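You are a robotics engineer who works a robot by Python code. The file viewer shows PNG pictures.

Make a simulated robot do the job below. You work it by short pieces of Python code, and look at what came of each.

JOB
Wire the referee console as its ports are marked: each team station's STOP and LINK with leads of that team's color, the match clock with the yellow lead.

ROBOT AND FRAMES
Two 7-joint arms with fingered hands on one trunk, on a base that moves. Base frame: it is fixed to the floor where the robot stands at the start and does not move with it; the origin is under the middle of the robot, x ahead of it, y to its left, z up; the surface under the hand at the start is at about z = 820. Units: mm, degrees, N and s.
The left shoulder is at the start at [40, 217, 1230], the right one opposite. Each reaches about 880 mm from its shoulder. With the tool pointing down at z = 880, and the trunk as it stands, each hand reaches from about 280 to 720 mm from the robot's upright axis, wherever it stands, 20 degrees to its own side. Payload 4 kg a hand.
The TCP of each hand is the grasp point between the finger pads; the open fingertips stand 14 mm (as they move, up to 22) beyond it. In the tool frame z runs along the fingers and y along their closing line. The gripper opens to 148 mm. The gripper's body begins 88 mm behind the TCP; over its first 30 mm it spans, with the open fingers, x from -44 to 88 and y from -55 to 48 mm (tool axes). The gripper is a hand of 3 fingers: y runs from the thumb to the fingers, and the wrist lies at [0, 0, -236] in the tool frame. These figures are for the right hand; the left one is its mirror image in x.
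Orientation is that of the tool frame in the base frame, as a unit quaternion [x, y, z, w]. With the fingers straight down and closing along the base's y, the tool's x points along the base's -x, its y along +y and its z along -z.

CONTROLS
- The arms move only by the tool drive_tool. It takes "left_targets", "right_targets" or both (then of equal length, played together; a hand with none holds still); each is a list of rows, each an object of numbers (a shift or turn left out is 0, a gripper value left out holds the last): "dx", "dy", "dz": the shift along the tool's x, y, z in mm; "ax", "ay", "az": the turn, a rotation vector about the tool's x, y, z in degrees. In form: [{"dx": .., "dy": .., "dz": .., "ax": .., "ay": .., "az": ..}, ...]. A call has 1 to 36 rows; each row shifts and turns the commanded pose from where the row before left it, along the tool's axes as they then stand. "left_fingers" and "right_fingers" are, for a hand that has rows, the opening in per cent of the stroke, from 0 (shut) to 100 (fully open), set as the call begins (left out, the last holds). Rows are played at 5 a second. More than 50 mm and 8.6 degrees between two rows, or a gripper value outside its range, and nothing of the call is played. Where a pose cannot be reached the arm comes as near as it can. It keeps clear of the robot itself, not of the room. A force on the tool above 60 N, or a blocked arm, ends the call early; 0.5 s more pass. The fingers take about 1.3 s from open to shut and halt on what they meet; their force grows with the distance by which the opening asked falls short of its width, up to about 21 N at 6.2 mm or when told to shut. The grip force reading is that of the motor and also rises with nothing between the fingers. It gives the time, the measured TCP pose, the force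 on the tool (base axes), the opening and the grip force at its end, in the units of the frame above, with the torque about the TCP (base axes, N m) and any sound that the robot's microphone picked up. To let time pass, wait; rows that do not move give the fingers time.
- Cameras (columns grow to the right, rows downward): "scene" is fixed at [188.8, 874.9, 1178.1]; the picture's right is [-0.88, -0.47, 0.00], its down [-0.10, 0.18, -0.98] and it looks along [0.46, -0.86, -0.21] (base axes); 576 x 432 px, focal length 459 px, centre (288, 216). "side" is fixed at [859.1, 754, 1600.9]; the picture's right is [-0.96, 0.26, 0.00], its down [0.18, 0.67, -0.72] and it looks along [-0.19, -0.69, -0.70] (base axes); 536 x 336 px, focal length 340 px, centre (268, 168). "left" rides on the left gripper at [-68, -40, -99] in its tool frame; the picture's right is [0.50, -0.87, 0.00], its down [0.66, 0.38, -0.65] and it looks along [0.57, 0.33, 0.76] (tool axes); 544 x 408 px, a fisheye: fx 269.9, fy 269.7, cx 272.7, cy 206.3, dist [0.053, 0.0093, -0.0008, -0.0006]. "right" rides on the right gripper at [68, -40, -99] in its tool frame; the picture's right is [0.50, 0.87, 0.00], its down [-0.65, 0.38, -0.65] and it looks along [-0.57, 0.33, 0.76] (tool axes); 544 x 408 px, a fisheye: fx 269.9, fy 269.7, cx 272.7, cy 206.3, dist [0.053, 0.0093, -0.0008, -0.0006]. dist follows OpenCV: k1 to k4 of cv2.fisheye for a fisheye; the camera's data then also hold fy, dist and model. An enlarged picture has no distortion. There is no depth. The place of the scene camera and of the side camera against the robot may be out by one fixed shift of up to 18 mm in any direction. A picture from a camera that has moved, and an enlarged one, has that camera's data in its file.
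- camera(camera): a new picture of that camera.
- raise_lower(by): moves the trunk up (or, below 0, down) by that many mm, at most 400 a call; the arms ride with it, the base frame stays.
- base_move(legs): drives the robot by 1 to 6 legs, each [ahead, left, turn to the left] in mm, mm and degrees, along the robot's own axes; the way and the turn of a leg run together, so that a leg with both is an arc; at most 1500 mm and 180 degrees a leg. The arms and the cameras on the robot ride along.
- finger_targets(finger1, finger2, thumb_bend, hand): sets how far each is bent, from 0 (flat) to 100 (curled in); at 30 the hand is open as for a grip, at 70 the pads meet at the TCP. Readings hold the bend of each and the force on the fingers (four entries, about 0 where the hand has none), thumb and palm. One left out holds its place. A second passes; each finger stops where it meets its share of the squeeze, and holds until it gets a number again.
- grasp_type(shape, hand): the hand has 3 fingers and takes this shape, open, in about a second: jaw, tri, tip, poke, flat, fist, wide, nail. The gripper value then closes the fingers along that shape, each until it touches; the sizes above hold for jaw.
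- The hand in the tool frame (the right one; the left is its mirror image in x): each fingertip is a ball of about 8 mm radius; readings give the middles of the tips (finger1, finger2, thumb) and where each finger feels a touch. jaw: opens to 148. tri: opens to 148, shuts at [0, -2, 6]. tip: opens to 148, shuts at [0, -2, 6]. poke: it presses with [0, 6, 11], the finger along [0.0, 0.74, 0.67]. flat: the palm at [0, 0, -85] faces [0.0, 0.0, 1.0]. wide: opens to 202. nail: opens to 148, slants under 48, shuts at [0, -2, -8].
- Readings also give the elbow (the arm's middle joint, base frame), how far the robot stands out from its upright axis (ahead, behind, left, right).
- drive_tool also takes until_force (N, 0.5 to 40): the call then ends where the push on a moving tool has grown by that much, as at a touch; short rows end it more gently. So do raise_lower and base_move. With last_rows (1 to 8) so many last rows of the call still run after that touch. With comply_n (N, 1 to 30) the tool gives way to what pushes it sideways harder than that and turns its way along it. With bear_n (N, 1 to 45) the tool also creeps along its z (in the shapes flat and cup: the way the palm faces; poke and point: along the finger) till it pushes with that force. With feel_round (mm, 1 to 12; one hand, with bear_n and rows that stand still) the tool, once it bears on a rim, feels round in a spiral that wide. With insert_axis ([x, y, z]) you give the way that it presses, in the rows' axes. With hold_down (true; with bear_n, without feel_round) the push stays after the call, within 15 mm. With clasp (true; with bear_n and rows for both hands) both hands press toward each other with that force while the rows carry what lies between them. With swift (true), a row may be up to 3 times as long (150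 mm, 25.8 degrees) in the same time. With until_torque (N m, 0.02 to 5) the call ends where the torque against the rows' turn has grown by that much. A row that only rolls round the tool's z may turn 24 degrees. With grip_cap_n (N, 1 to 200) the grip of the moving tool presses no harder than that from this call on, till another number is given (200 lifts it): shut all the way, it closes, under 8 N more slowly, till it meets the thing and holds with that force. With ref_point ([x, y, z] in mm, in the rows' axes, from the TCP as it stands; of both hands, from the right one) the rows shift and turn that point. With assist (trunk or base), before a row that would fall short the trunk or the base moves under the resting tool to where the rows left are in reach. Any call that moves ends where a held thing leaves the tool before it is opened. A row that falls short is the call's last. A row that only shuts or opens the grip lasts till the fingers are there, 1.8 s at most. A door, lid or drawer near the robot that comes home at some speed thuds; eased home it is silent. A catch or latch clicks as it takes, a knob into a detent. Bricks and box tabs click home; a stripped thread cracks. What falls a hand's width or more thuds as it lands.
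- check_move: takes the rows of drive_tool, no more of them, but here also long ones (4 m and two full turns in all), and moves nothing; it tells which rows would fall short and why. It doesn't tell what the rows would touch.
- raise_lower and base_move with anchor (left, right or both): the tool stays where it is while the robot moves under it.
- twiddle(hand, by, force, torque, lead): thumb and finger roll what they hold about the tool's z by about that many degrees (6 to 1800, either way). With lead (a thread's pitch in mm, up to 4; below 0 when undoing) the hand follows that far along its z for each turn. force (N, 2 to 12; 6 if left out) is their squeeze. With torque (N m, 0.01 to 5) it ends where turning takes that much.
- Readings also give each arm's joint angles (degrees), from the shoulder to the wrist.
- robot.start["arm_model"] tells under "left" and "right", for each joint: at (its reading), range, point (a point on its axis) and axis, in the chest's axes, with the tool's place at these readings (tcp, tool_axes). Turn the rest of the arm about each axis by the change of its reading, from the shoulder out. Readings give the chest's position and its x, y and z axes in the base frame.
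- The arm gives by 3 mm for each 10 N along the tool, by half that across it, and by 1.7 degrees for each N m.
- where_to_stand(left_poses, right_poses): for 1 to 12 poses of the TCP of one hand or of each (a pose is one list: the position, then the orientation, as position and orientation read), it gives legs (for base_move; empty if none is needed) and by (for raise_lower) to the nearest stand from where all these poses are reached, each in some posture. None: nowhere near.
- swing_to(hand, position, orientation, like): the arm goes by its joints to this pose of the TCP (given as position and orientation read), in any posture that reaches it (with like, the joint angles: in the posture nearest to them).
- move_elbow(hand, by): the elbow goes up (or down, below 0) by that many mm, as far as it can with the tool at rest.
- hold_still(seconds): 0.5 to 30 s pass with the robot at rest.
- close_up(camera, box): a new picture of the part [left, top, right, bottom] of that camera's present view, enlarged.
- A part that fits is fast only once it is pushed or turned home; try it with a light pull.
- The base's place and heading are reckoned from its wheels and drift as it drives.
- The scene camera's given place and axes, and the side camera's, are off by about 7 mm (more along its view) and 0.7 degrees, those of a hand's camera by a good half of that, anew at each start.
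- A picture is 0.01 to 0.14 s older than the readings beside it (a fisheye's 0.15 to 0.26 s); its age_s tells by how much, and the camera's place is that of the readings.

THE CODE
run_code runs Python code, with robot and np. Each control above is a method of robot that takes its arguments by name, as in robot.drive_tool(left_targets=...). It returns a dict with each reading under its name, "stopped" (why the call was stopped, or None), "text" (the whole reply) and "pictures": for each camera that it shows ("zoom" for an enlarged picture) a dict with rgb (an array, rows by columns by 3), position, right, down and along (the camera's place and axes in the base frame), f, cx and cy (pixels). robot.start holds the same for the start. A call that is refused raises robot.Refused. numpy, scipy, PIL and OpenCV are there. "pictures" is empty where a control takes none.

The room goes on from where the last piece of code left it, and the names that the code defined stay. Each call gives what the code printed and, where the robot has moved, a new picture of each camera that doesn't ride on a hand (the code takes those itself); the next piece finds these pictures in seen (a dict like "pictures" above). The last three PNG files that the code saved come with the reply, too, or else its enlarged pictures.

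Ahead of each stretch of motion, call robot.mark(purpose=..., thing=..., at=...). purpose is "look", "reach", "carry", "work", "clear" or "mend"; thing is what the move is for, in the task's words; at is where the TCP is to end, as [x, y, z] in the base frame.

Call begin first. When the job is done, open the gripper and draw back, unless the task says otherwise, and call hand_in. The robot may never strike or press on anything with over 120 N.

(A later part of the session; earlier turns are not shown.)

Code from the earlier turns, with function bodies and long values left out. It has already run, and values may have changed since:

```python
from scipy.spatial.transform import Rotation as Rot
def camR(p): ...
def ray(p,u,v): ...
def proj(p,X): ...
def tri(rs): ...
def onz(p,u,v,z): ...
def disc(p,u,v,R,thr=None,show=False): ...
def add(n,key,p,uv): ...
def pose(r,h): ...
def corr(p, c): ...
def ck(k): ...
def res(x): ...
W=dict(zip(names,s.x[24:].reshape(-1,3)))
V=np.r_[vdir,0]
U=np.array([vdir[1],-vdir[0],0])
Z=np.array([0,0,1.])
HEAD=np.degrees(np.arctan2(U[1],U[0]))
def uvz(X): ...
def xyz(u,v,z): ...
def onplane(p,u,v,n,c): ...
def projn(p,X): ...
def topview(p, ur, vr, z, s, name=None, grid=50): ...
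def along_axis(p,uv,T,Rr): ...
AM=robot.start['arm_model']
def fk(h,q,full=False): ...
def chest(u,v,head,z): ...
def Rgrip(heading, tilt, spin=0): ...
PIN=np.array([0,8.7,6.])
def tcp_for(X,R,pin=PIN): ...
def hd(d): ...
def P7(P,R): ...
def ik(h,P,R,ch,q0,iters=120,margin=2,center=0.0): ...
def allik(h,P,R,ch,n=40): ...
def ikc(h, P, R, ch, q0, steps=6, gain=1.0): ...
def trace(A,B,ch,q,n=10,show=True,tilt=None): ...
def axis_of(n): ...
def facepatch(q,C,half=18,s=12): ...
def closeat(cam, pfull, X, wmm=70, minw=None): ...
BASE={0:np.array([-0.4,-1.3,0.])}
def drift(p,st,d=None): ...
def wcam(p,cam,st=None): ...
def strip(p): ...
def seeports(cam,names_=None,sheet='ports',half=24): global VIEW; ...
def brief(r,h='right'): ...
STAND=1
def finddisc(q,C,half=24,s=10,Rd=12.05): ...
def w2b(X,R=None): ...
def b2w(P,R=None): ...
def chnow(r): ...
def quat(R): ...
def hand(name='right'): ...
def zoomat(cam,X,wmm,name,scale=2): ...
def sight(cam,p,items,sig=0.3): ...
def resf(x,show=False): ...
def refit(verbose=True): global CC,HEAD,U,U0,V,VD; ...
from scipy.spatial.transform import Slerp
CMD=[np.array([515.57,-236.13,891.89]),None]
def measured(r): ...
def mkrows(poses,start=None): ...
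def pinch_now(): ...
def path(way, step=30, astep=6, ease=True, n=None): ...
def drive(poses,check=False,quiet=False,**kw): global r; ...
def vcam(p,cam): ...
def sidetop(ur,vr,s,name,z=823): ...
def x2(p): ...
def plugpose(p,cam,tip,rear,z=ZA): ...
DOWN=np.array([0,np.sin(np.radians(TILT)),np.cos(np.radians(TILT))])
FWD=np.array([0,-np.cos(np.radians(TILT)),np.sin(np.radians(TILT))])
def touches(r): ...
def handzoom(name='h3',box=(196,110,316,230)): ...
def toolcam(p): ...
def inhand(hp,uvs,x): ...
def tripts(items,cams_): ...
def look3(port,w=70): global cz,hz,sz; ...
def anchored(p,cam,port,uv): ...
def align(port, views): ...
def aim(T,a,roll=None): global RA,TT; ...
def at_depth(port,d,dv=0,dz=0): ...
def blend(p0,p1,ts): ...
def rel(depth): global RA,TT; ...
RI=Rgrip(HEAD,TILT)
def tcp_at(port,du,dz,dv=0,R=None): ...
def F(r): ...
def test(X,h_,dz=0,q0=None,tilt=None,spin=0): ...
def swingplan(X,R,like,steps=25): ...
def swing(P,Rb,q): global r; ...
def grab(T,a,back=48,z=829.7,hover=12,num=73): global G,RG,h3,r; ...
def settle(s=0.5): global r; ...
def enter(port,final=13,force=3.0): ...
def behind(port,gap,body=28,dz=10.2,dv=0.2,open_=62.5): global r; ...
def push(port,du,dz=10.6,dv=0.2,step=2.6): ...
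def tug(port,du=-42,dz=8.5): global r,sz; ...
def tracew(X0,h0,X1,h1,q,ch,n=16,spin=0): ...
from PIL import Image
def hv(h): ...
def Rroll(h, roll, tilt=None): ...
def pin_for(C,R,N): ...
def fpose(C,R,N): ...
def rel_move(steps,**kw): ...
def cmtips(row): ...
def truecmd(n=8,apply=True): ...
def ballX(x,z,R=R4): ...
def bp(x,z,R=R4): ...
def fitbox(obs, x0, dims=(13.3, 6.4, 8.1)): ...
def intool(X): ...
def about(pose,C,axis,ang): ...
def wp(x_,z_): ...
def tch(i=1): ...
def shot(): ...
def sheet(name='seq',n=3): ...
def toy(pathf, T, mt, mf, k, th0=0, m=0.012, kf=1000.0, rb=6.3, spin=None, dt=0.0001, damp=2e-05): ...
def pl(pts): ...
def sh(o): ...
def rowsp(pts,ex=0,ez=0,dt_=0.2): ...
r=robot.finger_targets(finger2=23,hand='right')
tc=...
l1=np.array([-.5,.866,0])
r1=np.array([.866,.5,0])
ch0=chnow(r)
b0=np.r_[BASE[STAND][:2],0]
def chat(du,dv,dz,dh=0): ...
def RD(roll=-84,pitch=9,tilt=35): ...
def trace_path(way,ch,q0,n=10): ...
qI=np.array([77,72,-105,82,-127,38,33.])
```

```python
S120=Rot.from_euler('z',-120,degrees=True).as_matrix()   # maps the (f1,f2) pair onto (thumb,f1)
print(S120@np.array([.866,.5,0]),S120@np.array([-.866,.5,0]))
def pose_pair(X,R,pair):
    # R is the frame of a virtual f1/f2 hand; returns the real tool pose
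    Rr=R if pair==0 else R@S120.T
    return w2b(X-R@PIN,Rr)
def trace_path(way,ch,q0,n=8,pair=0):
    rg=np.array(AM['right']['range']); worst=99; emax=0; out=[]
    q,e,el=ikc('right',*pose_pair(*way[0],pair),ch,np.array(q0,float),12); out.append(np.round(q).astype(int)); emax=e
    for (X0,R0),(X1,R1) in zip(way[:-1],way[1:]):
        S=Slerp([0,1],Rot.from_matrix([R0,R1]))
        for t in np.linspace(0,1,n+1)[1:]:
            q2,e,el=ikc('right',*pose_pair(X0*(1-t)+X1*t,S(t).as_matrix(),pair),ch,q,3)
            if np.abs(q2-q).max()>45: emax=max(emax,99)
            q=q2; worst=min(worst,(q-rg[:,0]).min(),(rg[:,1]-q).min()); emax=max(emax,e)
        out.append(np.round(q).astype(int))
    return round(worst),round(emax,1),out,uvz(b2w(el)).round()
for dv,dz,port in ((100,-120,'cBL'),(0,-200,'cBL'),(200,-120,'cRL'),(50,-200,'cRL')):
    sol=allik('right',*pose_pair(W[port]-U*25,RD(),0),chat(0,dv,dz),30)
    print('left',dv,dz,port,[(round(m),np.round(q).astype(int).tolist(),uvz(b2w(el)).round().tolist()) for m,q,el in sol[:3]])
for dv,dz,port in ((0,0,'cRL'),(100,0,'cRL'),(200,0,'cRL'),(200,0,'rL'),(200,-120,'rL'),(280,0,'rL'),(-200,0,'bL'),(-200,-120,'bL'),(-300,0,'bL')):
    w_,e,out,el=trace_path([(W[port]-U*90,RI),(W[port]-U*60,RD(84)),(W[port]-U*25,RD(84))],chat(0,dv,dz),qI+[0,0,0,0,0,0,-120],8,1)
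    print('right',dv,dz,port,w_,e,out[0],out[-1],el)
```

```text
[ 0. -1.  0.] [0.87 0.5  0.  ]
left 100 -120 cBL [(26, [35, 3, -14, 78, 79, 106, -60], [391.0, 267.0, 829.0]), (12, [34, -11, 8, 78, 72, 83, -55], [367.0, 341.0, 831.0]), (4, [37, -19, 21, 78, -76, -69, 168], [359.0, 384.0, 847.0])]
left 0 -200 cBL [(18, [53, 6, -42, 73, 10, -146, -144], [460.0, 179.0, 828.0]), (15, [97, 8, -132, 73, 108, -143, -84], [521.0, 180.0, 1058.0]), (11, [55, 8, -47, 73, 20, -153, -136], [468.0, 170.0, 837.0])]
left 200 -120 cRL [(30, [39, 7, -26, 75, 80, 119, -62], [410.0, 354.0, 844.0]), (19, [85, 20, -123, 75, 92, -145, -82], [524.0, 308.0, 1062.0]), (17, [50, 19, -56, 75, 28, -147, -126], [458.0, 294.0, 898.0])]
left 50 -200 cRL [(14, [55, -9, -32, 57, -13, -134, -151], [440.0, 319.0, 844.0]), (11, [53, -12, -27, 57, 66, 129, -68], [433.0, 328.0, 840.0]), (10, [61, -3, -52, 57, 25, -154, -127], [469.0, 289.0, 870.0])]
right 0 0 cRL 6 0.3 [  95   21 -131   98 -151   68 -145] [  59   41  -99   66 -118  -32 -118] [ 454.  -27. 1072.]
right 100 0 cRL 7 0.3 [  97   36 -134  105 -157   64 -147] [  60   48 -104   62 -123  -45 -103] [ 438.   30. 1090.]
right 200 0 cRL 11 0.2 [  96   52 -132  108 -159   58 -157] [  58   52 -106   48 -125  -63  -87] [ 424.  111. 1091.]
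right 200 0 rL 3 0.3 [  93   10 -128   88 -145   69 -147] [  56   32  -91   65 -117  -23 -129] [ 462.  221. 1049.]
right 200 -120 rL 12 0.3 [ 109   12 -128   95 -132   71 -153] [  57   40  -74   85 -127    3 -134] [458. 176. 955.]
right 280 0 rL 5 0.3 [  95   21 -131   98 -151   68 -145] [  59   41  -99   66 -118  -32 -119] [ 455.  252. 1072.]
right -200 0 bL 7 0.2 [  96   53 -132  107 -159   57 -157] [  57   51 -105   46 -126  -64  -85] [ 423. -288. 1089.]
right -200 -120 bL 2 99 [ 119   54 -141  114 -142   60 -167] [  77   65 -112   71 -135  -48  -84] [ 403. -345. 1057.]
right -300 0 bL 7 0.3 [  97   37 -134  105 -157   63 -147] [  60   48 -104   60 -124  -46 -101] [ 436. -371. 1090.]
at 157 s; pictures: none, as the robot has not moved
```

```python
rs=zoomat('side',xyz(622,330,828),100,'rs'); rl=zoomat('scene',xyz(622,330,828),90,'rl')
hR=81.
Rp_=Rroll(hR-10,-8); Xp_=xyz(638,313,831)
sol=allik('right',*pose_pair(Xp_,Rp_,1),ch0,60)
seenq=[]
for m,q_,el in sol:
    key=(q_[5]>0,q_[6]>0,round(q_[2]/50))
    if key in seenq or uvz(b2w(el))[2]<980: continue
    seenq.append(key)
    w_,e,out,el2=trace_path([(Xp_,Rp_),(xyz(665,312,880),Slerp([0,1],Rot.from_matrix([Rp_,RD(84)]))(0.4).as_matrix()),(W['cRL']-U*60+Z*15,RD(84)),(W['cRL']-U*25,RD(84))],ch0,q_,6,1)
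    print(round(m),w_,e,[o.tolist() for o in out],el2)
```

```text
43 43 0.3 [[62, 45, -86, 101, 71, -50, -44], [42, 45, -51, 92, 98, -50, -45], [21, 27, -19, 79, 108, -39, -25], [26, 20, -11, 66, 111, -49, -32]] [361.  48. 934.]
30 35 0.3 [[65, 45, -91, 101, -135, 48, 113], [51, 49, -67, 92, -98, 38, 113], [34, 41, -53, 79, -32, 16, 108], [43, 39, -65, 66, -7, 23, 84]] [ 416.  -28. 1017.]
25 33 0.3 [[58, 45, -81, 101, -137, 54, 106], [50, 49, -67, 92, -98, 39, 113], [34, 41, -53, 79, -32, 16, 108], [42, 39, -65, 66, -8, 23, 85]] [ 416.  -28. 1016.]
16 32 0.3 [[83, 42, -118, 101, 61, -31, -30], [64, 50, -88, 92, 110, -25, -54], [28, 37, -41, 79, 132, -22, -43], [27, 24, -18, 66, 116, -44, -35]] [366.  32. 942.]
3 7 0.3 [[94, 34, -138, 101, 39, -19, -3], [93, 42, -138, 92, 51, 14, 5], [58, 46, -98, 79, 60, 27, 31], [53, 41, -87, 66, 31, 27, 56]] [ 441.  -31. 1053.]
at 157 s; pictures: rs.png, rl.png
```

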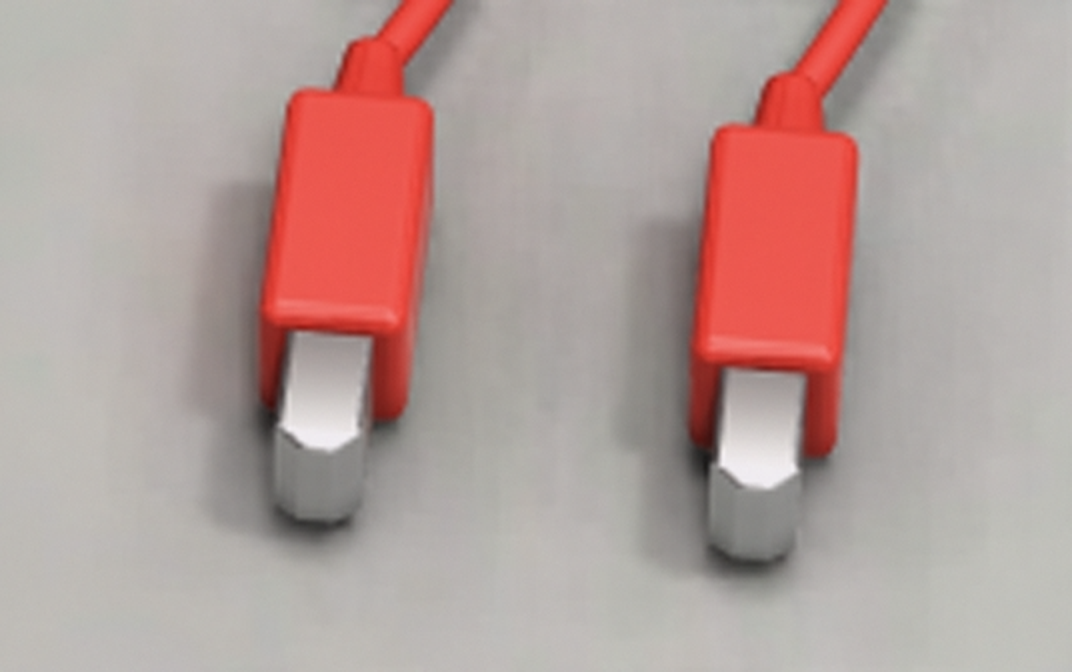

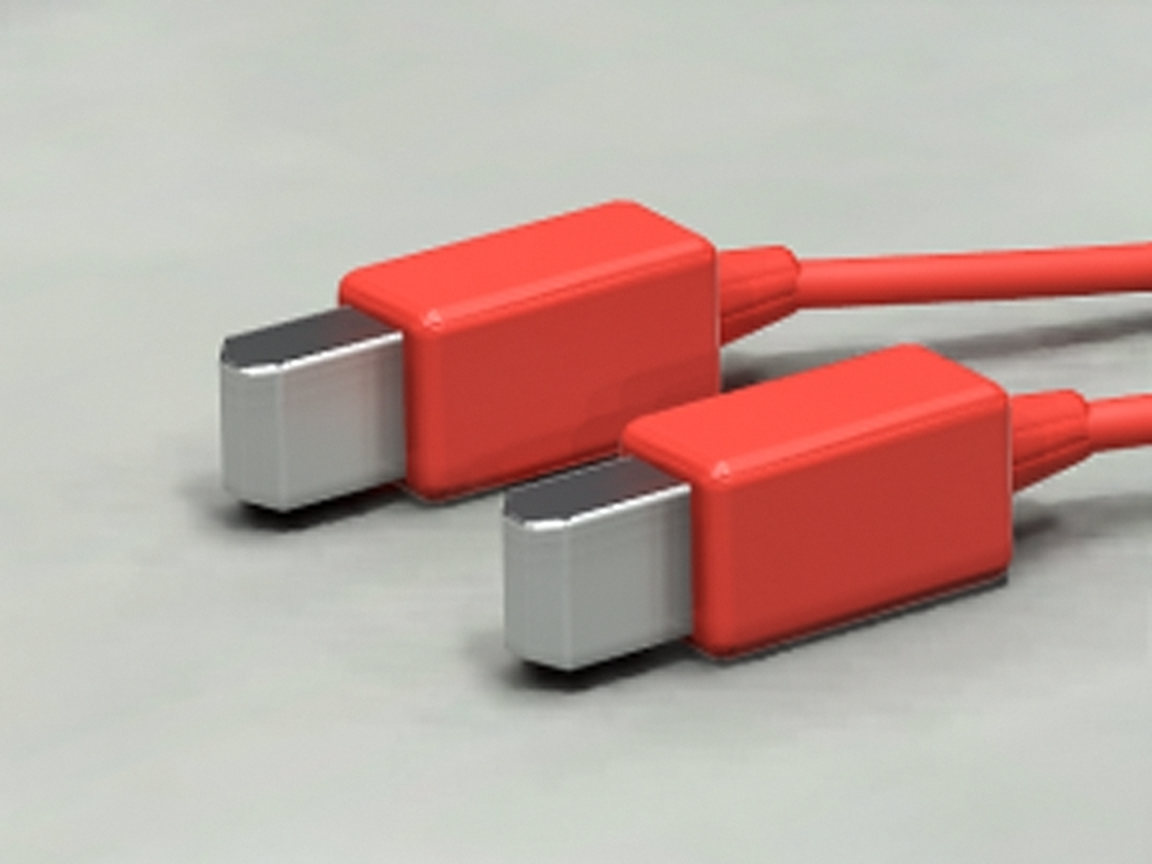

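```python
qs=wcam(rs,'side'); qc=wcam(rl,'scene')
DM=(13.6,6.7,7.8)
RL1=fitbox([(qs,(-1,-1,1),(288,87)),(qs,(-1,1,1),(437,96)),(qs,(1,-1,1),(261,310)),(qs,(1,1,1),(411,320)),(qs,(1,1,-1),(407,422)),
   (qc,(1,-1,1),(336,281)),(qc,(1,1,1),(433,324)),(qc,(-1,1,1),(720,247)),(qc,(-1,-1,1),(625,196)),(qc,(1,1,-1),(427,503))],[638,320,828,81,0,0],DM)
RL2=fitbox([(qs,(-1,-1,1),(712,123)),(qs,(-1,1,1),(860,134)),(qs,(1,-1,1),(694,350)),(qs,(1,1,1),(843,358)),(qs,(1,1,-1),(836,460)),
   (qc,(1,-1,1),(618,428)),(qc,(1,1,1),(721,474)),(qc,(-1,1,1),(1011,390)),(qc,(-1,-1,1),(912,341)),(qc,(1,1,-1),(718,659))],[600,326,828,81,0,0],DM)
# virtual tool frame: the pinching pair always lies along +-x
SP=np.eye(3)
_measured=measured
def measured(r):
    P,R=_measured(r); return P,R@SP
def mkrows(poses,start=None):
    P,R=CMD if start is None else start; rows=[]
    for P2,R2 in poses:
        d=SP@(R.T@(P2-P)); a_=SP@np.degrees(Rot.from_matrix(R.T@R2).as_rotvec())
        rows.append(dict(zip(('dx','dy','dz','ax','ay','az'),[round(float(x),3) for x in np.r_[d,a_]]))); P,R=P2,R2
    return rows
PAIR=0
def setpair(p):
    global SP,PAIR
    Rr=CMD[1]@SP.T; SP=np.eye(3) if p==0 else S120.copy(); CMD[1]=Rr@SP; PAIR=p
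def fing(right=None,left=None):
    # right / left fingertip of the virtual pair, as seen along the plug
    global r
    k=('finger1','finger2') if PAIR==0 else ('thumb_bend','finger1')
    r=robot.finger_targets(hand='right',**{n:float(v) for n,v in zip(k,(right,left)) if v is not None}); return r
def touches(r):
    t=r.get('right_touch')
    if t:
        for n,x in zip(('f1','f2','th'),t):
            if x is not None and not isinstance(x,str): x=SP.T@np.array(x); print('   touch %s x %.1f down %.1f fwd %.1f'%(n,x[0],x@DOWN,x@FWD))
def vtips(r): return np.round(np.array(r['right_fingertips'])@SP,1)
def swingplan(X,R,like,steps=25):
    P,Rb=w2b(tcp_for(X,R),R); c,Rc=chnow(r); q,e,el=ikc('right',P,Rb@SP.T,(c,Rc),like,steps); print('q',np.round(q),round(e,1),'elbow',np.round(uvz(b2w(el))))
    for t in np.linspace(0,1,9):
        qq=np.array(r['right_joint angles'])*(1-t)+q*t; p,Rt,pts,_=fk('right',qq,True); print('   pinch',np.round(uvz(b2w(c+Rc@(p+Rt@SP@PIN)))),'cam',np.round(uvz(b2w(c+Rc@(p+Rt@np.array([68,-40,-99]))))),'elbow',np.round(uvz(b2w(c+Rc@pts[3]))))
    return P,Rb,q
def swing(P,Rb,q):
    global r
    r=robot.swing_to(hand='right',position=list(map(float,P)),orientation=quat(Rb@SP.T),like=list(map(float,q))); CMD[:]=[P,Rb]; brief(r)
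    Pm,Rm=measured(r); print('   meas-cmd',Pm-P,np.degrees(Rot.from_matrix(Rm@Rb.T).as_rotvec()))
def truecmd(n=8,apply=True):
    rg=np.random.default_rng(1); D=[];Y=[]
    for i in range(n):
        d=rg.uniform(-1,1,3)*[20,20,10]+[0,0,-25]
        y=cmtips(dict(dx=float(d[0]),dy=float(d[1]),dz=float(d[2])))
        if y is not None: D.append(d);Y.append(y)
    D=np.array(D);Y=np.array(Y); tp=np.array(r['right_fingertips']); R=CMD[1]@SP.T
    Ps=Y-(D[:,None,:]+tp[None])@R.T
    P=Ps.mean((0,1)); print('   true cmd - CMD',np.round(uvz(P-CMD[0]),2),'sd',Ps.std(0).mean().round(2))
    if apply: CMD[0]=P
    return P
print(uvz(CMD[0]),r['right_joint angles'])
```

```text
centre [638.9 319.5 827.2] head 82.3 pitch -0.9 roll 0.0 rms 0.32
centre [599.5 325.8 827.5] head 82.2 pitch -1.0 roll 0.7 rms 0.27
[463.1  -45.12 833.7 ] [63.3, 87.9, -96.2, 119.9, -129.8, 74.0, 149.6]
at 157 s; pictures: none, as the robot has not moved
```

```python
hR=RL1[3]; aR=hv(hR); G=xyz(RL1[0],RL1[1],831.5)-aR*7; RG=Rroll(hR-10,-5)
robot.mark(purpose='reach',thing='red LINK lead plug',at=list(map(float,w2b(G-RG@PIN))))
rel_move([Z*8,Z*24+V*2,Z*42+V*8,Z*55+V*16],quiet=True)
r=robot.finger_targets(finger1=56,finger2=100,thumb_bend=56,hand='right'); print(r['right_bend'])
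setpair(1)
sp=swingplan(G-aR*14+Z*32,RG,[65,45,-91,101,-135,48,113],steps=2)
```

```text
pinch uvz [464.59 -31.5  882.69] meas-cmd [-1.13  0.43  0.05] rot [-0.37  0.15  0.08]
[49.0, 56.0, 59.0]
q [  68.   48.  -89.  103. -125.   50.  104.] 0.1 elbow [ 458.  -65. 1130.]
   pinch [449. -40. 886.] cam [378. -40. 991.] elbow [ 271. -225. 1219.]
   pinch [483.  -9. 876.] cam [409. -26. 977.] elbow [ 300. -214. 1207.]
   pinch [515.  26. 869.] cam [439.  -8. 963.] elbow [ 328. -200. 1194.]
   pinch [544.  65. 862.] cam [469.  14. 951.] elbow [ 354. -183. 1182.]
   pinch [570. 107. 858.] cam [498.  41. 939.] elbow [ 379. -164. 1171.]
   pinch [592. 151. 856.] cam [526.  72. 928.] elbow [ 402. -142. 1160.]
   pinch [611. 199. 856.] cam [552. 107. 920.] elbow [ 423. -118. 1149.]
   pinch [626. 248. 859.] cam [576. 145. 913.] elbow [ 441.  -92. 1139.]
   pinch [636. 299. 863.] cam [597. 187. 909.] elbow [ 458.  -65. 1130.]
at 160 s; pictures: scene, side
```

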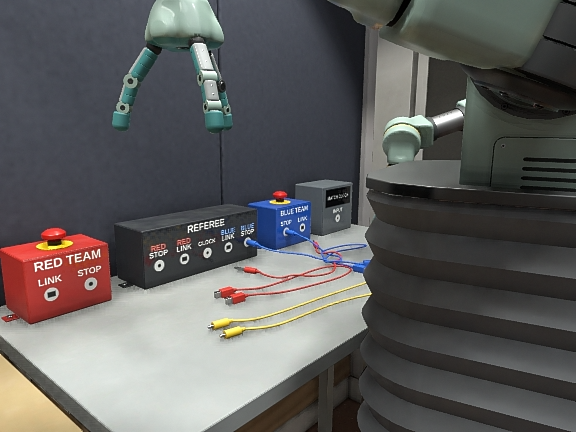

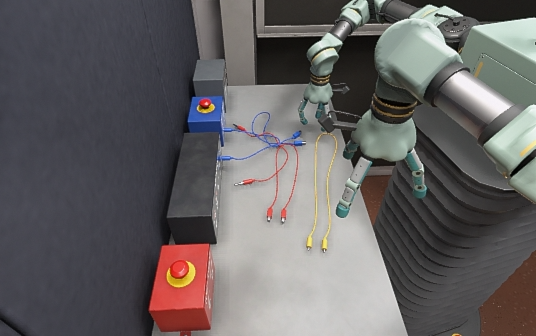

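```python
swing(*sp)
fing(63.7,63.7); brief(r); print(vtips(r))
p=hand(); m3=zoomat('side',xyz(635,300,850),200,'m3'); cz=zoomat('scene',xyz(635,280,860),220,'cz')
```

```text
t 161.8 stop None P [690.1 166.  873.5] uvz [636.76 313.59 873.5 ] F [0.0, 0.2, 1.1] T [-0.01, 0.01, 0.0] q [  66.   49.  -86.  104. -127.   53.  104.] base [143.7, 308.8, 1.0]
   bend [56.0, 96.0, 39.0] ff [0.1, 0.0, 0.0, 0.0, 0.0, 0.0] tips [[29.9, 17.2, 6.9], [19.0, -11.0, -36.7], [-0.2, -30.2, 3.6]] grip 0.0
   meas-cmd [ 0.5  0.5 -0.3] [-0.11  0.15 -0.05]
t 162.9 stop None P [690.2 165.9 873.4] uvz [636.88 313.51 873.4 ] F [0.3, -0.7, 0.2] T [0.0, -0.01, 0.01] q [  66.   49.  -86.  104. -127.   52.  104.] base [143.8, 308.8, 1.0]
   bend [63.0, 100.0, 64.0] ff [0.0, 0.0, 0.1, 0.0, 0.0, 0.1] tips [[18.4, 11.4, 6.5], [17.9, -11.0, -46.1], [0.5, -13.6, -1.9]] grip 0.1
[[-19.1  10.2   6.5]
 [  0.6  21.  -46.1]
 [ 11.5   7.2  -1.9]]
at 163 s; pictures: scene, side, right.png, m3.png, cz.png
```

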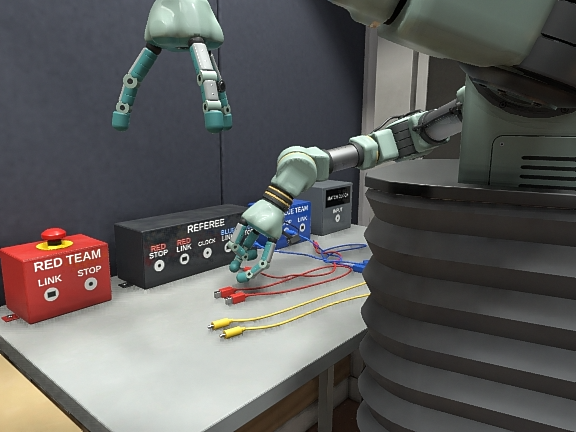

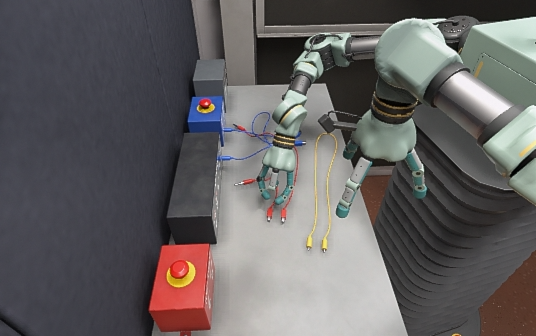

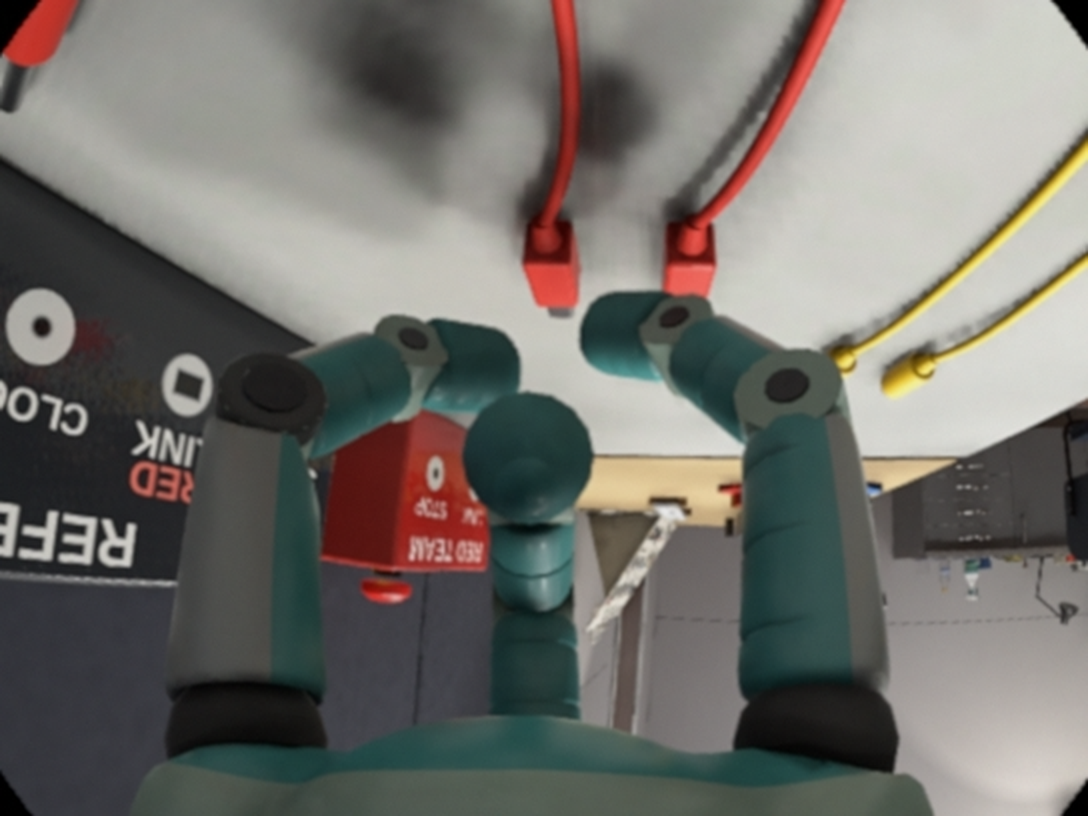

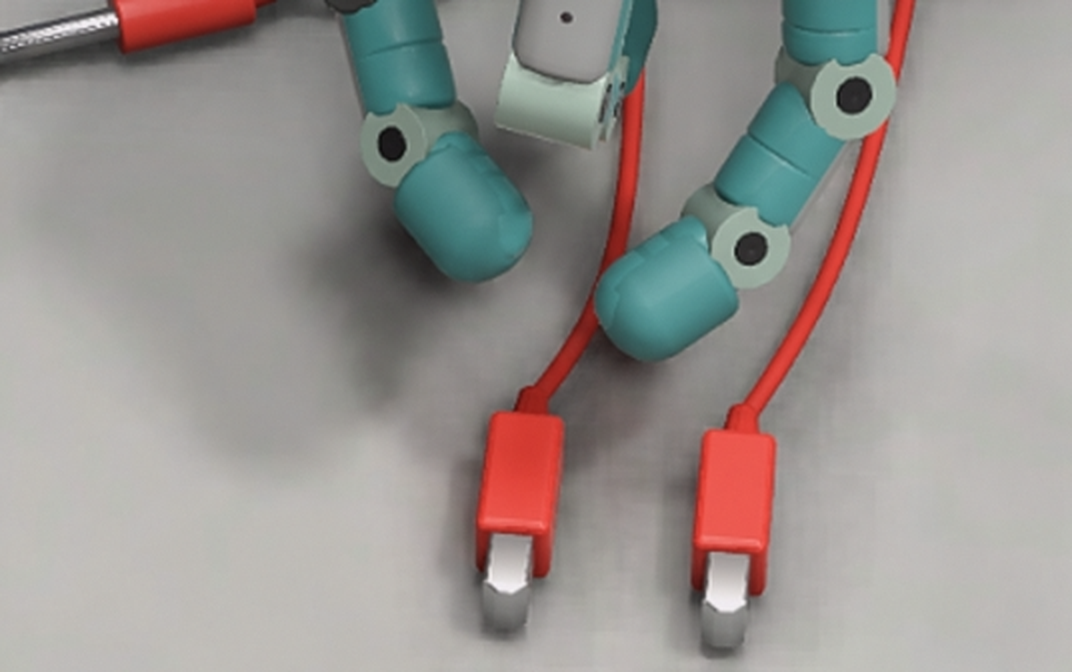

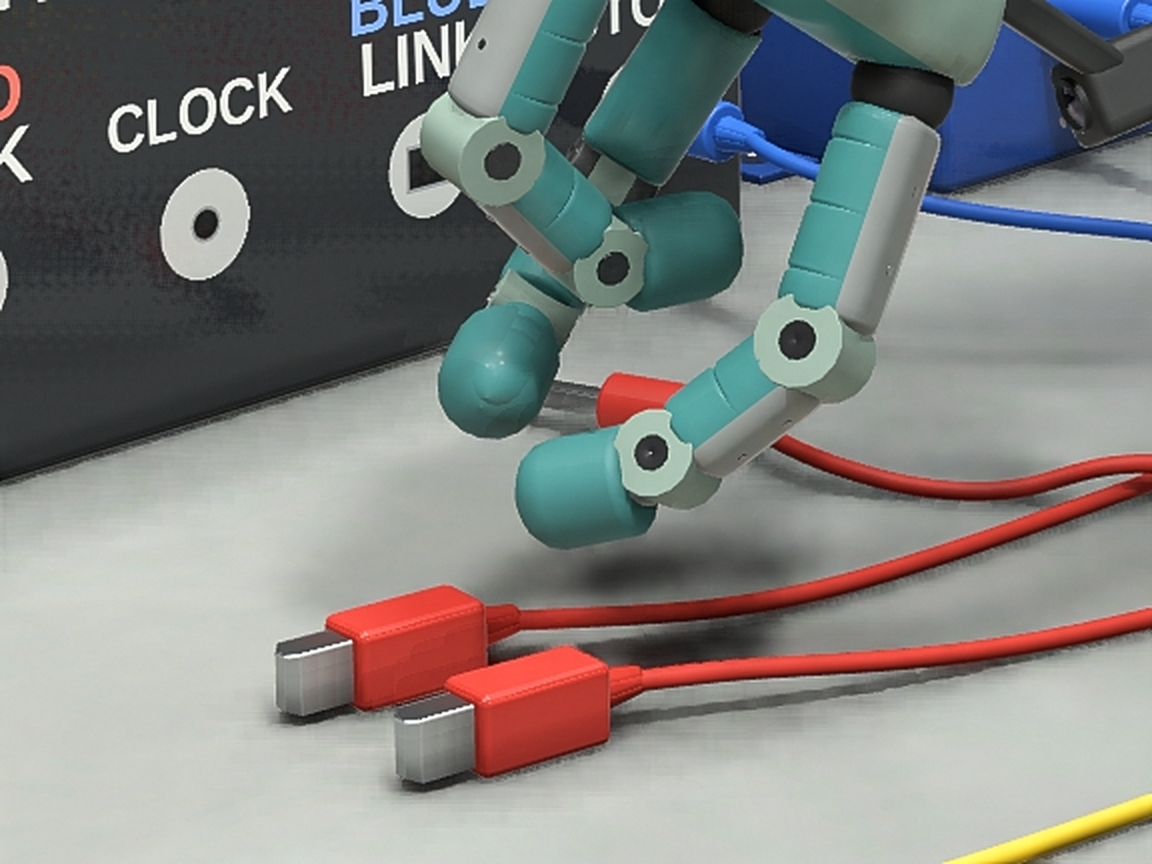

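```python
r=robot.hold_still(seconds=0.8); print(r['right_bend'],r['right_fingertips'],r['right_finger forces'],r.get('right_touch')); print(vtips(r))
p=hand()
```

```text
[63.0, 100.0, 64.0] [[18.4, 11.4, 6.5], [17.9, -11.0, -46.1], [0.5, -13.6, -1.9]] [0.0, 0.1, 0.0, 0.1, 0.0, 0.0] None
[[-19.1  10.2   6.5]
 [  0.6  21.  -46.1]
 [ 11.5   7.2  -1.9]]
at 164 s; pictures: scene, side, right.png
```

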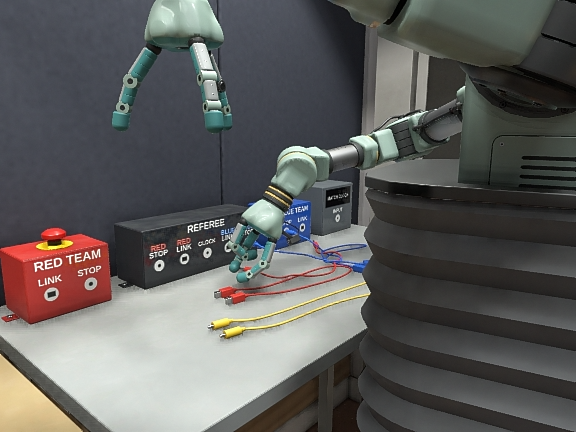

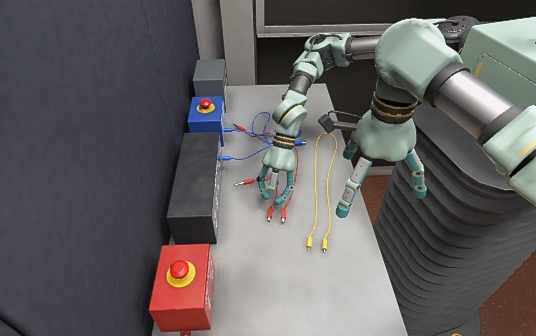

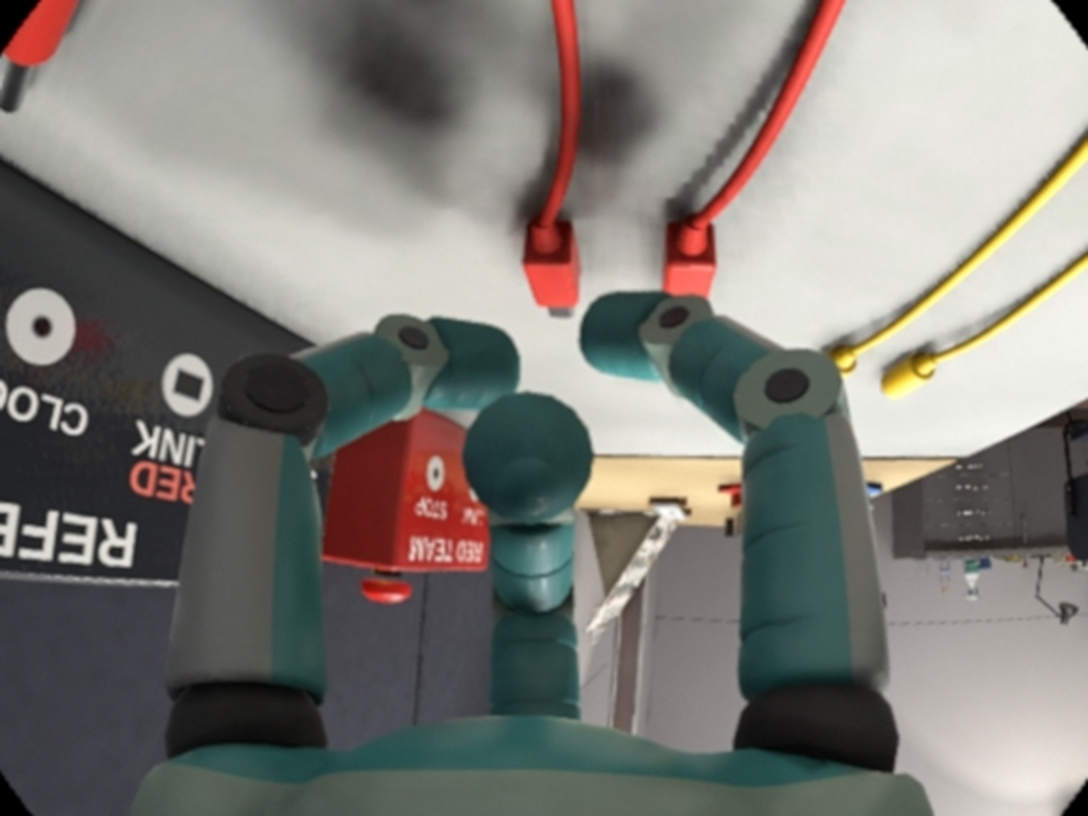

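```python
robot.mark(purpose='mend',thing='thumb posture for the pinch',at=list(map(float,CMD[0])))
fing(30,None); print(r['right_bend'],r['right_fingertips'],r['right_finger forces']); print(r['text'][-400:])
p=hand()
```

```text
[63.0, 100.0, 21.0] [[18.4, 11.4, 6.5], [17.9, -11.0, -46.1], [-0.1, -79.9, 5.7]] [0.0, 0.0, 0.0, 0.0, 0.1, 0.1]
9, -11.0, -46.1], [-0.1, -79.9, 5.7]]
right_joint angles: [65.8, 48.6, -86.0, 103.8, -126.9, 52.5, 104.0]
right_elbow: [429.2, -152.5, 1126.3]
trunk travel left (down, up): [-401.0, 104.0]
robot x, y, heading: [143.7, 308.8, 1.0]
stands out: [604.0, 276.0, 423.0, 540.0]
chest position: [148.9, 310.6, 1230.9]
chest axes: [[0.9999, 0.0158, -0.0045], [-0.0158, 0.9999, 0.0007], [0.0046, -0.0006, 1.0]]
at 165 s; pictures: scene, side, right.png
```

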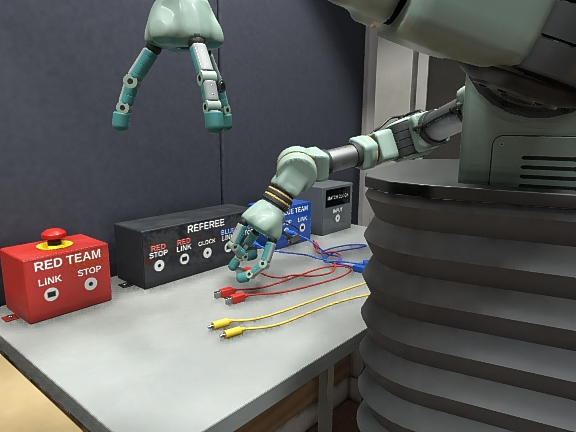

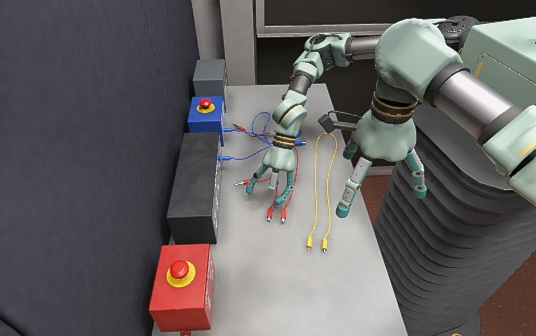

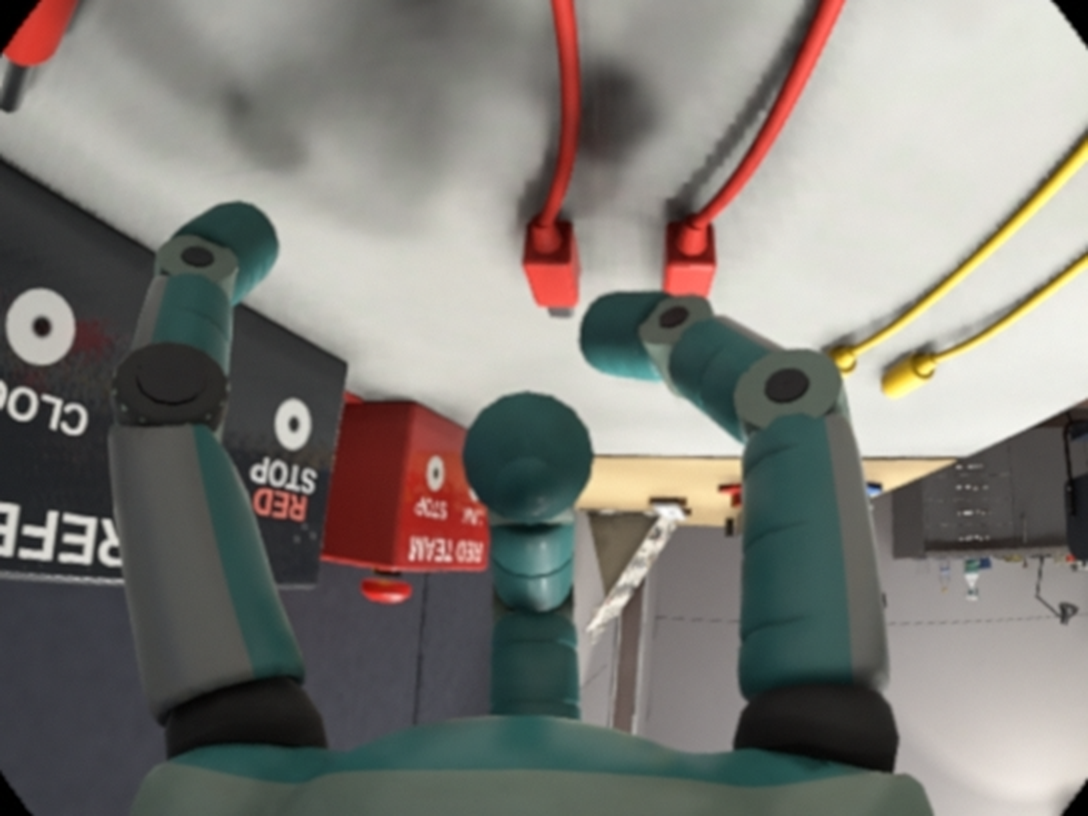

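```python
r=robot.drive_tool(right_targets=[dict(dx=0)],right_fingers=9.7); print(r['time'],r['stopped'],r['right_bend'],r['right_fingertips'],r['right_finger forces'],r['right_shape'],r['right_width'])
p=hand()
```

```text
167.9 None [67.0, 67.0, 66.0] [[11.4, 7.2, 5.2], [-11.6, 6.6, 4.9], [-0.4, -14.6, 6.0]] [0.1, 0.1, 0.0, 0.1, 0.0, 0.0] jaw 14.5
at 168 s; pictures: scene, side, right.png
```

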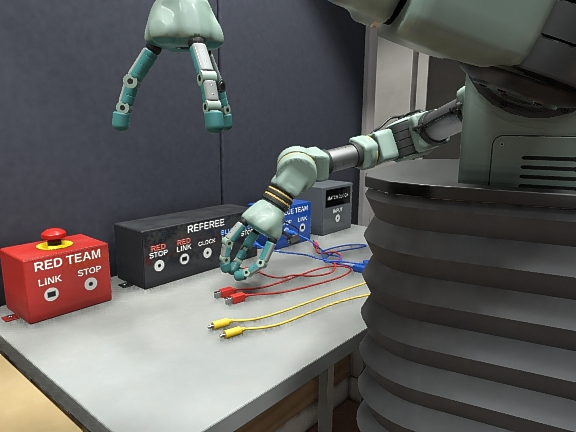

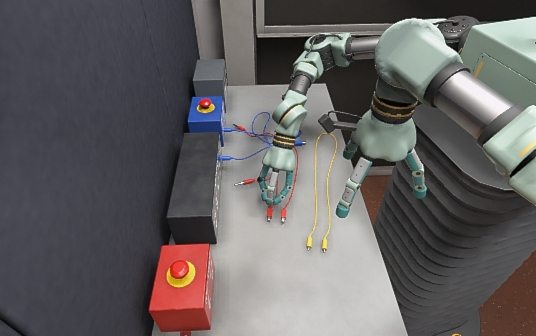

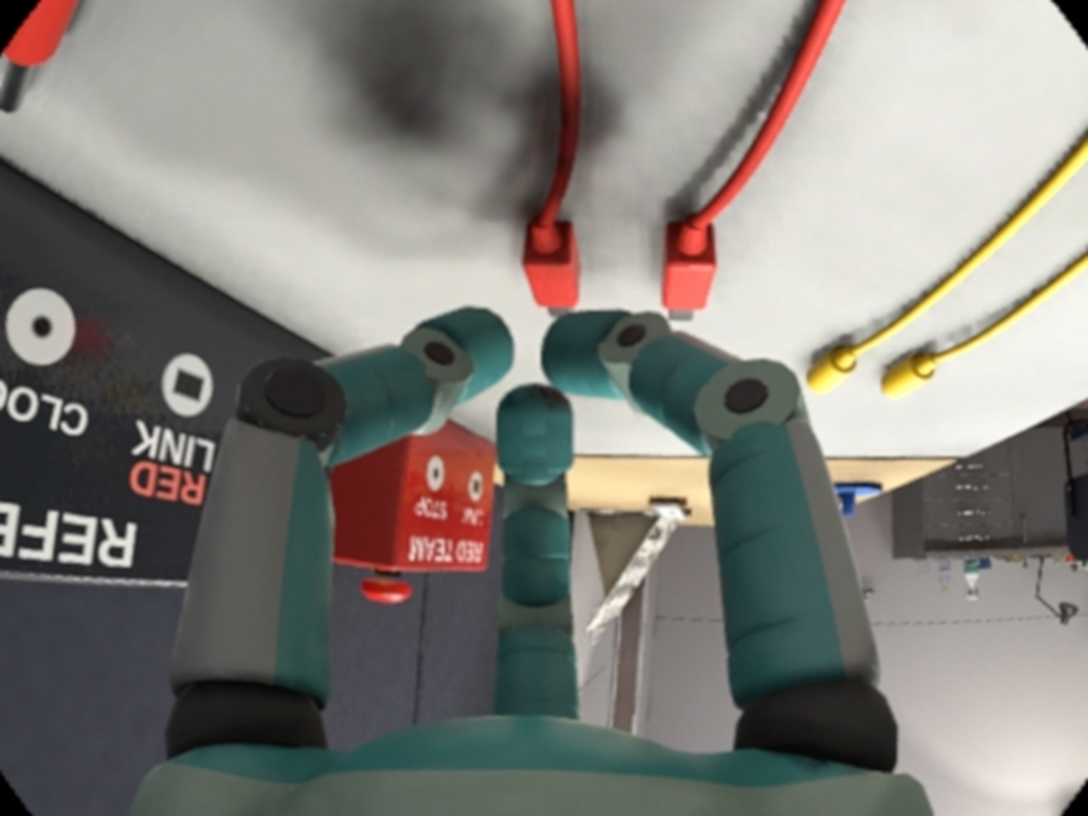

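```python
for nm,px in {'thumb PIP':(293,393),'thumb PIP rim':(238,400),'thumb DIP':(437,353),'thumb prox out':(172,680),'thumb MCP out':(165,740)}.items():
    X=onplane(tc,px[0]/2,px[1]/2,np.array([1.,0,0]),9); print(nm,X.round(1))
for nm,px in {'PIP':(746,396),'PIP rim':(800,400),'DIP':(630,337),'prox out':(878,670),'MCP out':(898,730)}.items():
    X=onplane(tc,px[0]/2,px[1]/2,l1,-9); print(nm,'r %.1f z %.1f'%(X@r1,X[2]))
S180=Rot.from_euler('z',180,degrees=True).as_matrix()
def pose_pair(X,R,pair):
    if pair==2: return w2b(X-R@(PIN*[1,-1,1]),R@S180.T)
    return w2b(X-R@PIN,R if pair==0 else R@S120.T)
chn=chnow(r)
for tl in (35,45):
  Rp_=Rroll(hR-7,-8,tl); RDf=RD(84,8,tl)
  for q0_ in ([65,45,-91,101,-135,48,170],[62,45,-86,101,71,-50,16],[83,42,-118,101,61,-31,30]):
    w_,e,out,el2=trace_path([(G,Rp_),(xyz(665,312,880),Slerp([0,1],Rot.from_matrix([Rp_,RDf]))(0.4).as_matrix()),(W['cRL']-U*60+Z*15,RDf),(W['cRL']-U*25,RDf)],chn,q0_,6,2)
    print(tl,w_,e,[o.tolist() for o in out],el2)
pl_=robot.camera(camera='left')['pictures']['left']; Image.fromarray(pl_['rgb']).resize((1088,816),Image.LANCZOS).save('left.png'); print(uvz(wcam(pl_,'left')['position']))
```

```text
thumb PIP [  9.  -48.7 -41.1]
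thumb PIP rim [  9.  -55.2 -46.6]
thumb DIP [  9.  -29.1 -17.5]
thumb prox out [  9.  -47.9 -84.6]
thumb MCP out [  9.  -46.6 -90.5]
PIP r 40.3 z -36.8
PIP rim r 47.5 z -42.0
DIP r 24.1 z -8.3
prox out r 43.3 z -82.1
MCP out r 43.4 z -88.6
35 4 0.3 [[54, 46, -76, 99, -132, 54, 154], [31, 39, -34, 92, -115, 62, 157], [23, -8, 33, 83, -148, 90, 168], [29, -6, 37, 70, -148, 88, 161]] [349. 194. 925.]
35 45 0.3 [[50, 45, -70, 99, 77, -57, 1], [36, 44, -45, 92, 101, -53, 8], [20, 29, -22, 83, 108, -33, 34], [24, 22, -15, 70, 111, -44, 27]] [351.  39. 930.]
35 39 0.3 [[75, 46, -107, 99, 72, -34, 11], [53, 50, -74, 92, 110, -33, 1], [25, 36, -37, 83, 122, -21, 22], [24, 22, -16, 70, 112, -43, 27]] [352.  37. 931.]
45 4 0.3 [[49, 49, -74, 97, -120, 38, 148], [25, 40, -34, 95, -108, 46, 158], [23, -18, 40, 90, -155, 86, 167], [27, -15, 42, 79, -153, 81, 164]] [323. 240. 924.]
45 48 0.3 [[46, 48, -69, 97, 80, -41, -13], [29, 44, -43, 95, 97, -38, 1], [19, 32, -32, 90, 66, -14, 69], [34, 38, -56, 79, 64, 4, 76]] [386. -30. 988.]
45 37 0.3 [[73, 48, -110, 97, 69, -16, 2], [50, 52, -78, 95, 112, -15, -13], [34, 43, -63, 90, 117, 12, 22], [36, 39, -60, 79, 75, 7, 65]] [393. -33. 996.]
[ 554.18  499.13 1259.34]
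at 168 s; pictures: left.png
```

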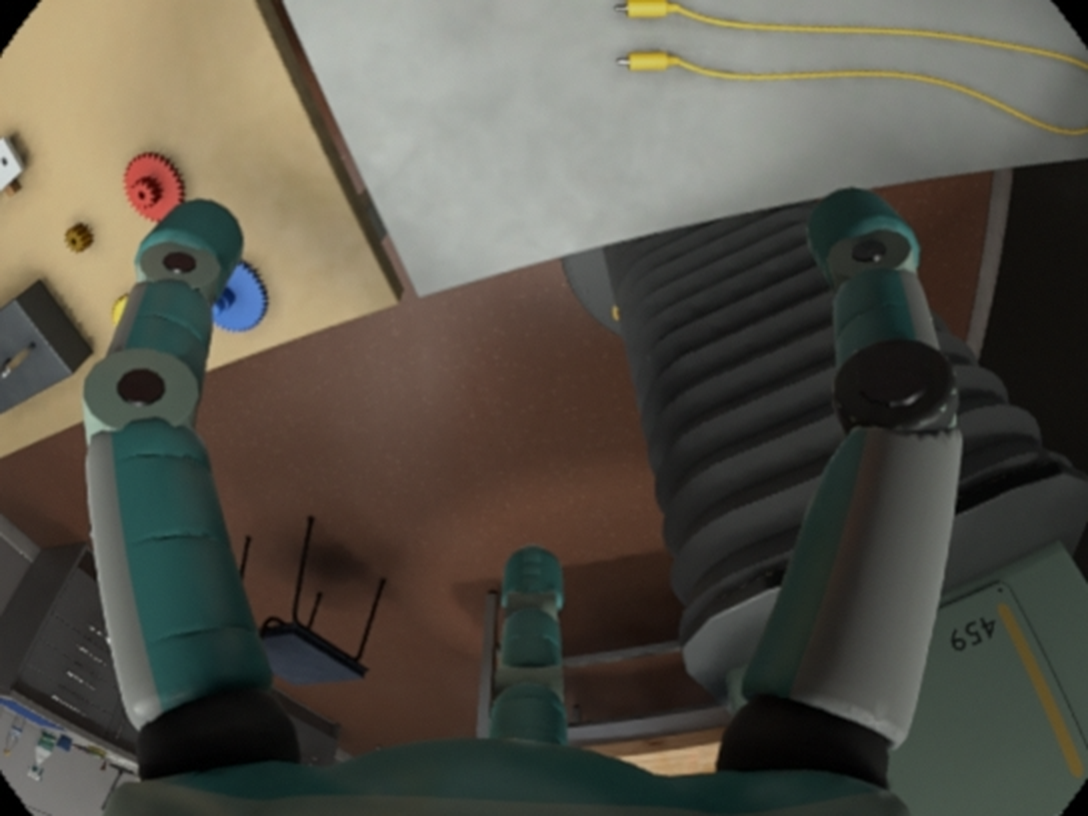

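```python
S240=Rot.from_euler('z',120,degrees=True).as_matrix()
def setpair(p):
    global SP,PAIR
    Rr=CMD[1]@SP.T; SP={0:np.eye(3),1:S120,3:S240}[p].copy(); CMD[1]=Rr@SP; PAIR=p
def pose_pair(X,R,pair): return w2b(X-R@PIN,R@{0:np.eye(3),1:S120,3:S240}[pair].T)
def jaw(n):
    global r
    r=robot.finger_targets(finger2=float(n),hand='right'); print('   t',r['time'],'bend',r['right_bend'],'ff',r['right_finger forces'],'tips',vtips(r)[1:].tolist()); touches(r); return r
robot.mark(purpose='reach',thing='red LINK lead plug',at=list(map(float,w2b(G-RG@PIN))))
r=robot.finger_targets(finger1=100,finger2=62,hand='right'); print(r['right_bend'],r['right_fingertips'],r['right_finger forces'])
setpair(3)
chn=chnow(r); RG=Rroll(hR-8,-4); RDf=RD(86,7)
for q0_ in ([65,45,-91,101,-135,48,-127],[62,45,-86,101,71,-50,76]):
    w_,e,out,el2=trace_path([(G,RG),(xyz(665,312,880),Slerp([0,1],Rot.from_matrix([RG,RDf]))(0.4).as_matrix()),(W['cRL']-U*60+Z*15,RDf),(W['cRL']-U*25,RDf)],chn,q0_,6,3)
    print(w_,e,[o.tolist() for o in out],el2)
sp=swingplan(G-aR*14+Z*30+hv(hR+90)*2.5,RG,[60,45,-80,101,-130,55,-135],steps=1)
```

```text
[89.0, 62.0, 67.0] [[-17.7, -11.8, -23.8], [-20.1, 11.8, 6.3], [-0.4, -14.6, 6.0]] [0.1, 0.0, 0.0, 0.0, 0.0, 0.1]
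30 0.3 [[73, 44, -102, 97, -118, 38, -134], [49, 48, -65, 88, -87, 41, -141], [24, 33, -31, 78, -65, 28, -118], [29, 28, -29, 64, -64, 36, -129]] [374.  14. 955.]
42 0.3 [[53, 43, -71, 97, 83, -59, 62], [37, 42, -43, 88, 106, -57, 67], [20, 25, -17, 78, 114, -39, 87], [25, 19, -10, 64, 115, -49, 81]] [358.  55. 931.]
q [  63.   48.  -82.  102. -123.   54. -143.] 0.1 elbow [ 452.  -65. 1115.]
   pinch [643. 307. 874.] cam [594. 188. 911.] elbow [ 455.  -66. 1125.]
   pinch [641. 310. 875.] cam [634. 184. 921.] elbow [ 455.  -66. 1124.]
   pinch [637. 313. 874.] cam [668. 199. 939.] elbow [ 454.  -66. 1123.]
   pinch [633. 313. 873.] cam [686. 228. 962.] elbow [ 454.  -65. 1122.]
   pinch [629. 311. 870.] cam [684. 262. 983.] elbow [ 454.  -65. 1120.]
   pinch [627. 308. 867.] cam [662. 294. 996.] elbow [ 453.  -65. 1119.]
   pinch [627. 304. 864.] cam [627. 313. 998.] elbow [ 453.  -65. 1118.]
   pinch [630. 301. 862.] cam [587. 315. 989.] elbow [ 452.  -65. 1117.]
   pinch [634. 299. 862.] cam [554. 299. 970.] elbow [ 452.  -65. 1115.]
at 169 s; pictures: scene, side
```

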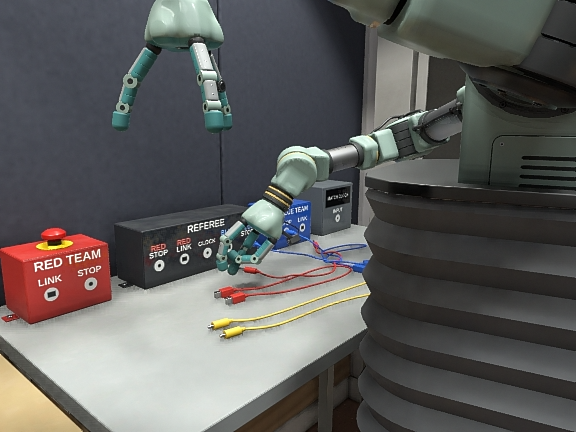

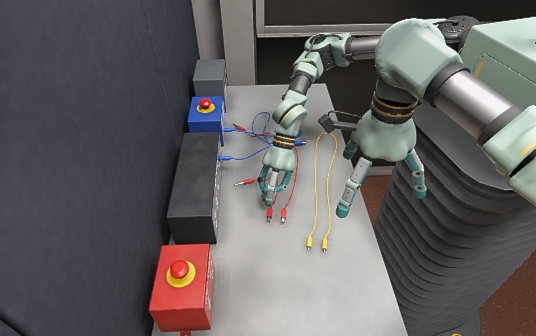

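```python
swing(*sp); settle(); print(vtips(r))
p=hand(); h3=handzoom('h3',(216,90,376,250))
```

```text
t 175.0 stop None P [687.1 166.7 871.5] uvz [633.68 313.61 871.5 ] F [-0.5, -0.3, -0.2] T [-0.05, 0.0, 0.0] q [  64.   48.  -83.  103. -124.   54. -142.] base [143.7, 308.8, 1.0]
   bend [100.0, 62.0, 35.0] ff [0.0, 0.1, 0.1, 0.1, 0.0, 0.0] tips [[-18.1, -10.8, -45.0], [-20.1, 11.8, 6.3], [-0.4, -14.6, 6.0]] grip 0.0
   meas-cmd [ 0.18 -1.36  0.21] [ 0.03  0.25 -0.14]
   settled: meas-cmd uvz [ 0.68 -1.14  0.31] ff [0.0, 0.0]
   force u,v,z [-0.32 -0.4   0.01]
[[ -0.3  21.1 -45. ]
 [ 20.3  11.5   6.3]
 [-12.4   7.6   6. ]]
at 175 s; pictures: scene, side, right.png, h3.png
```

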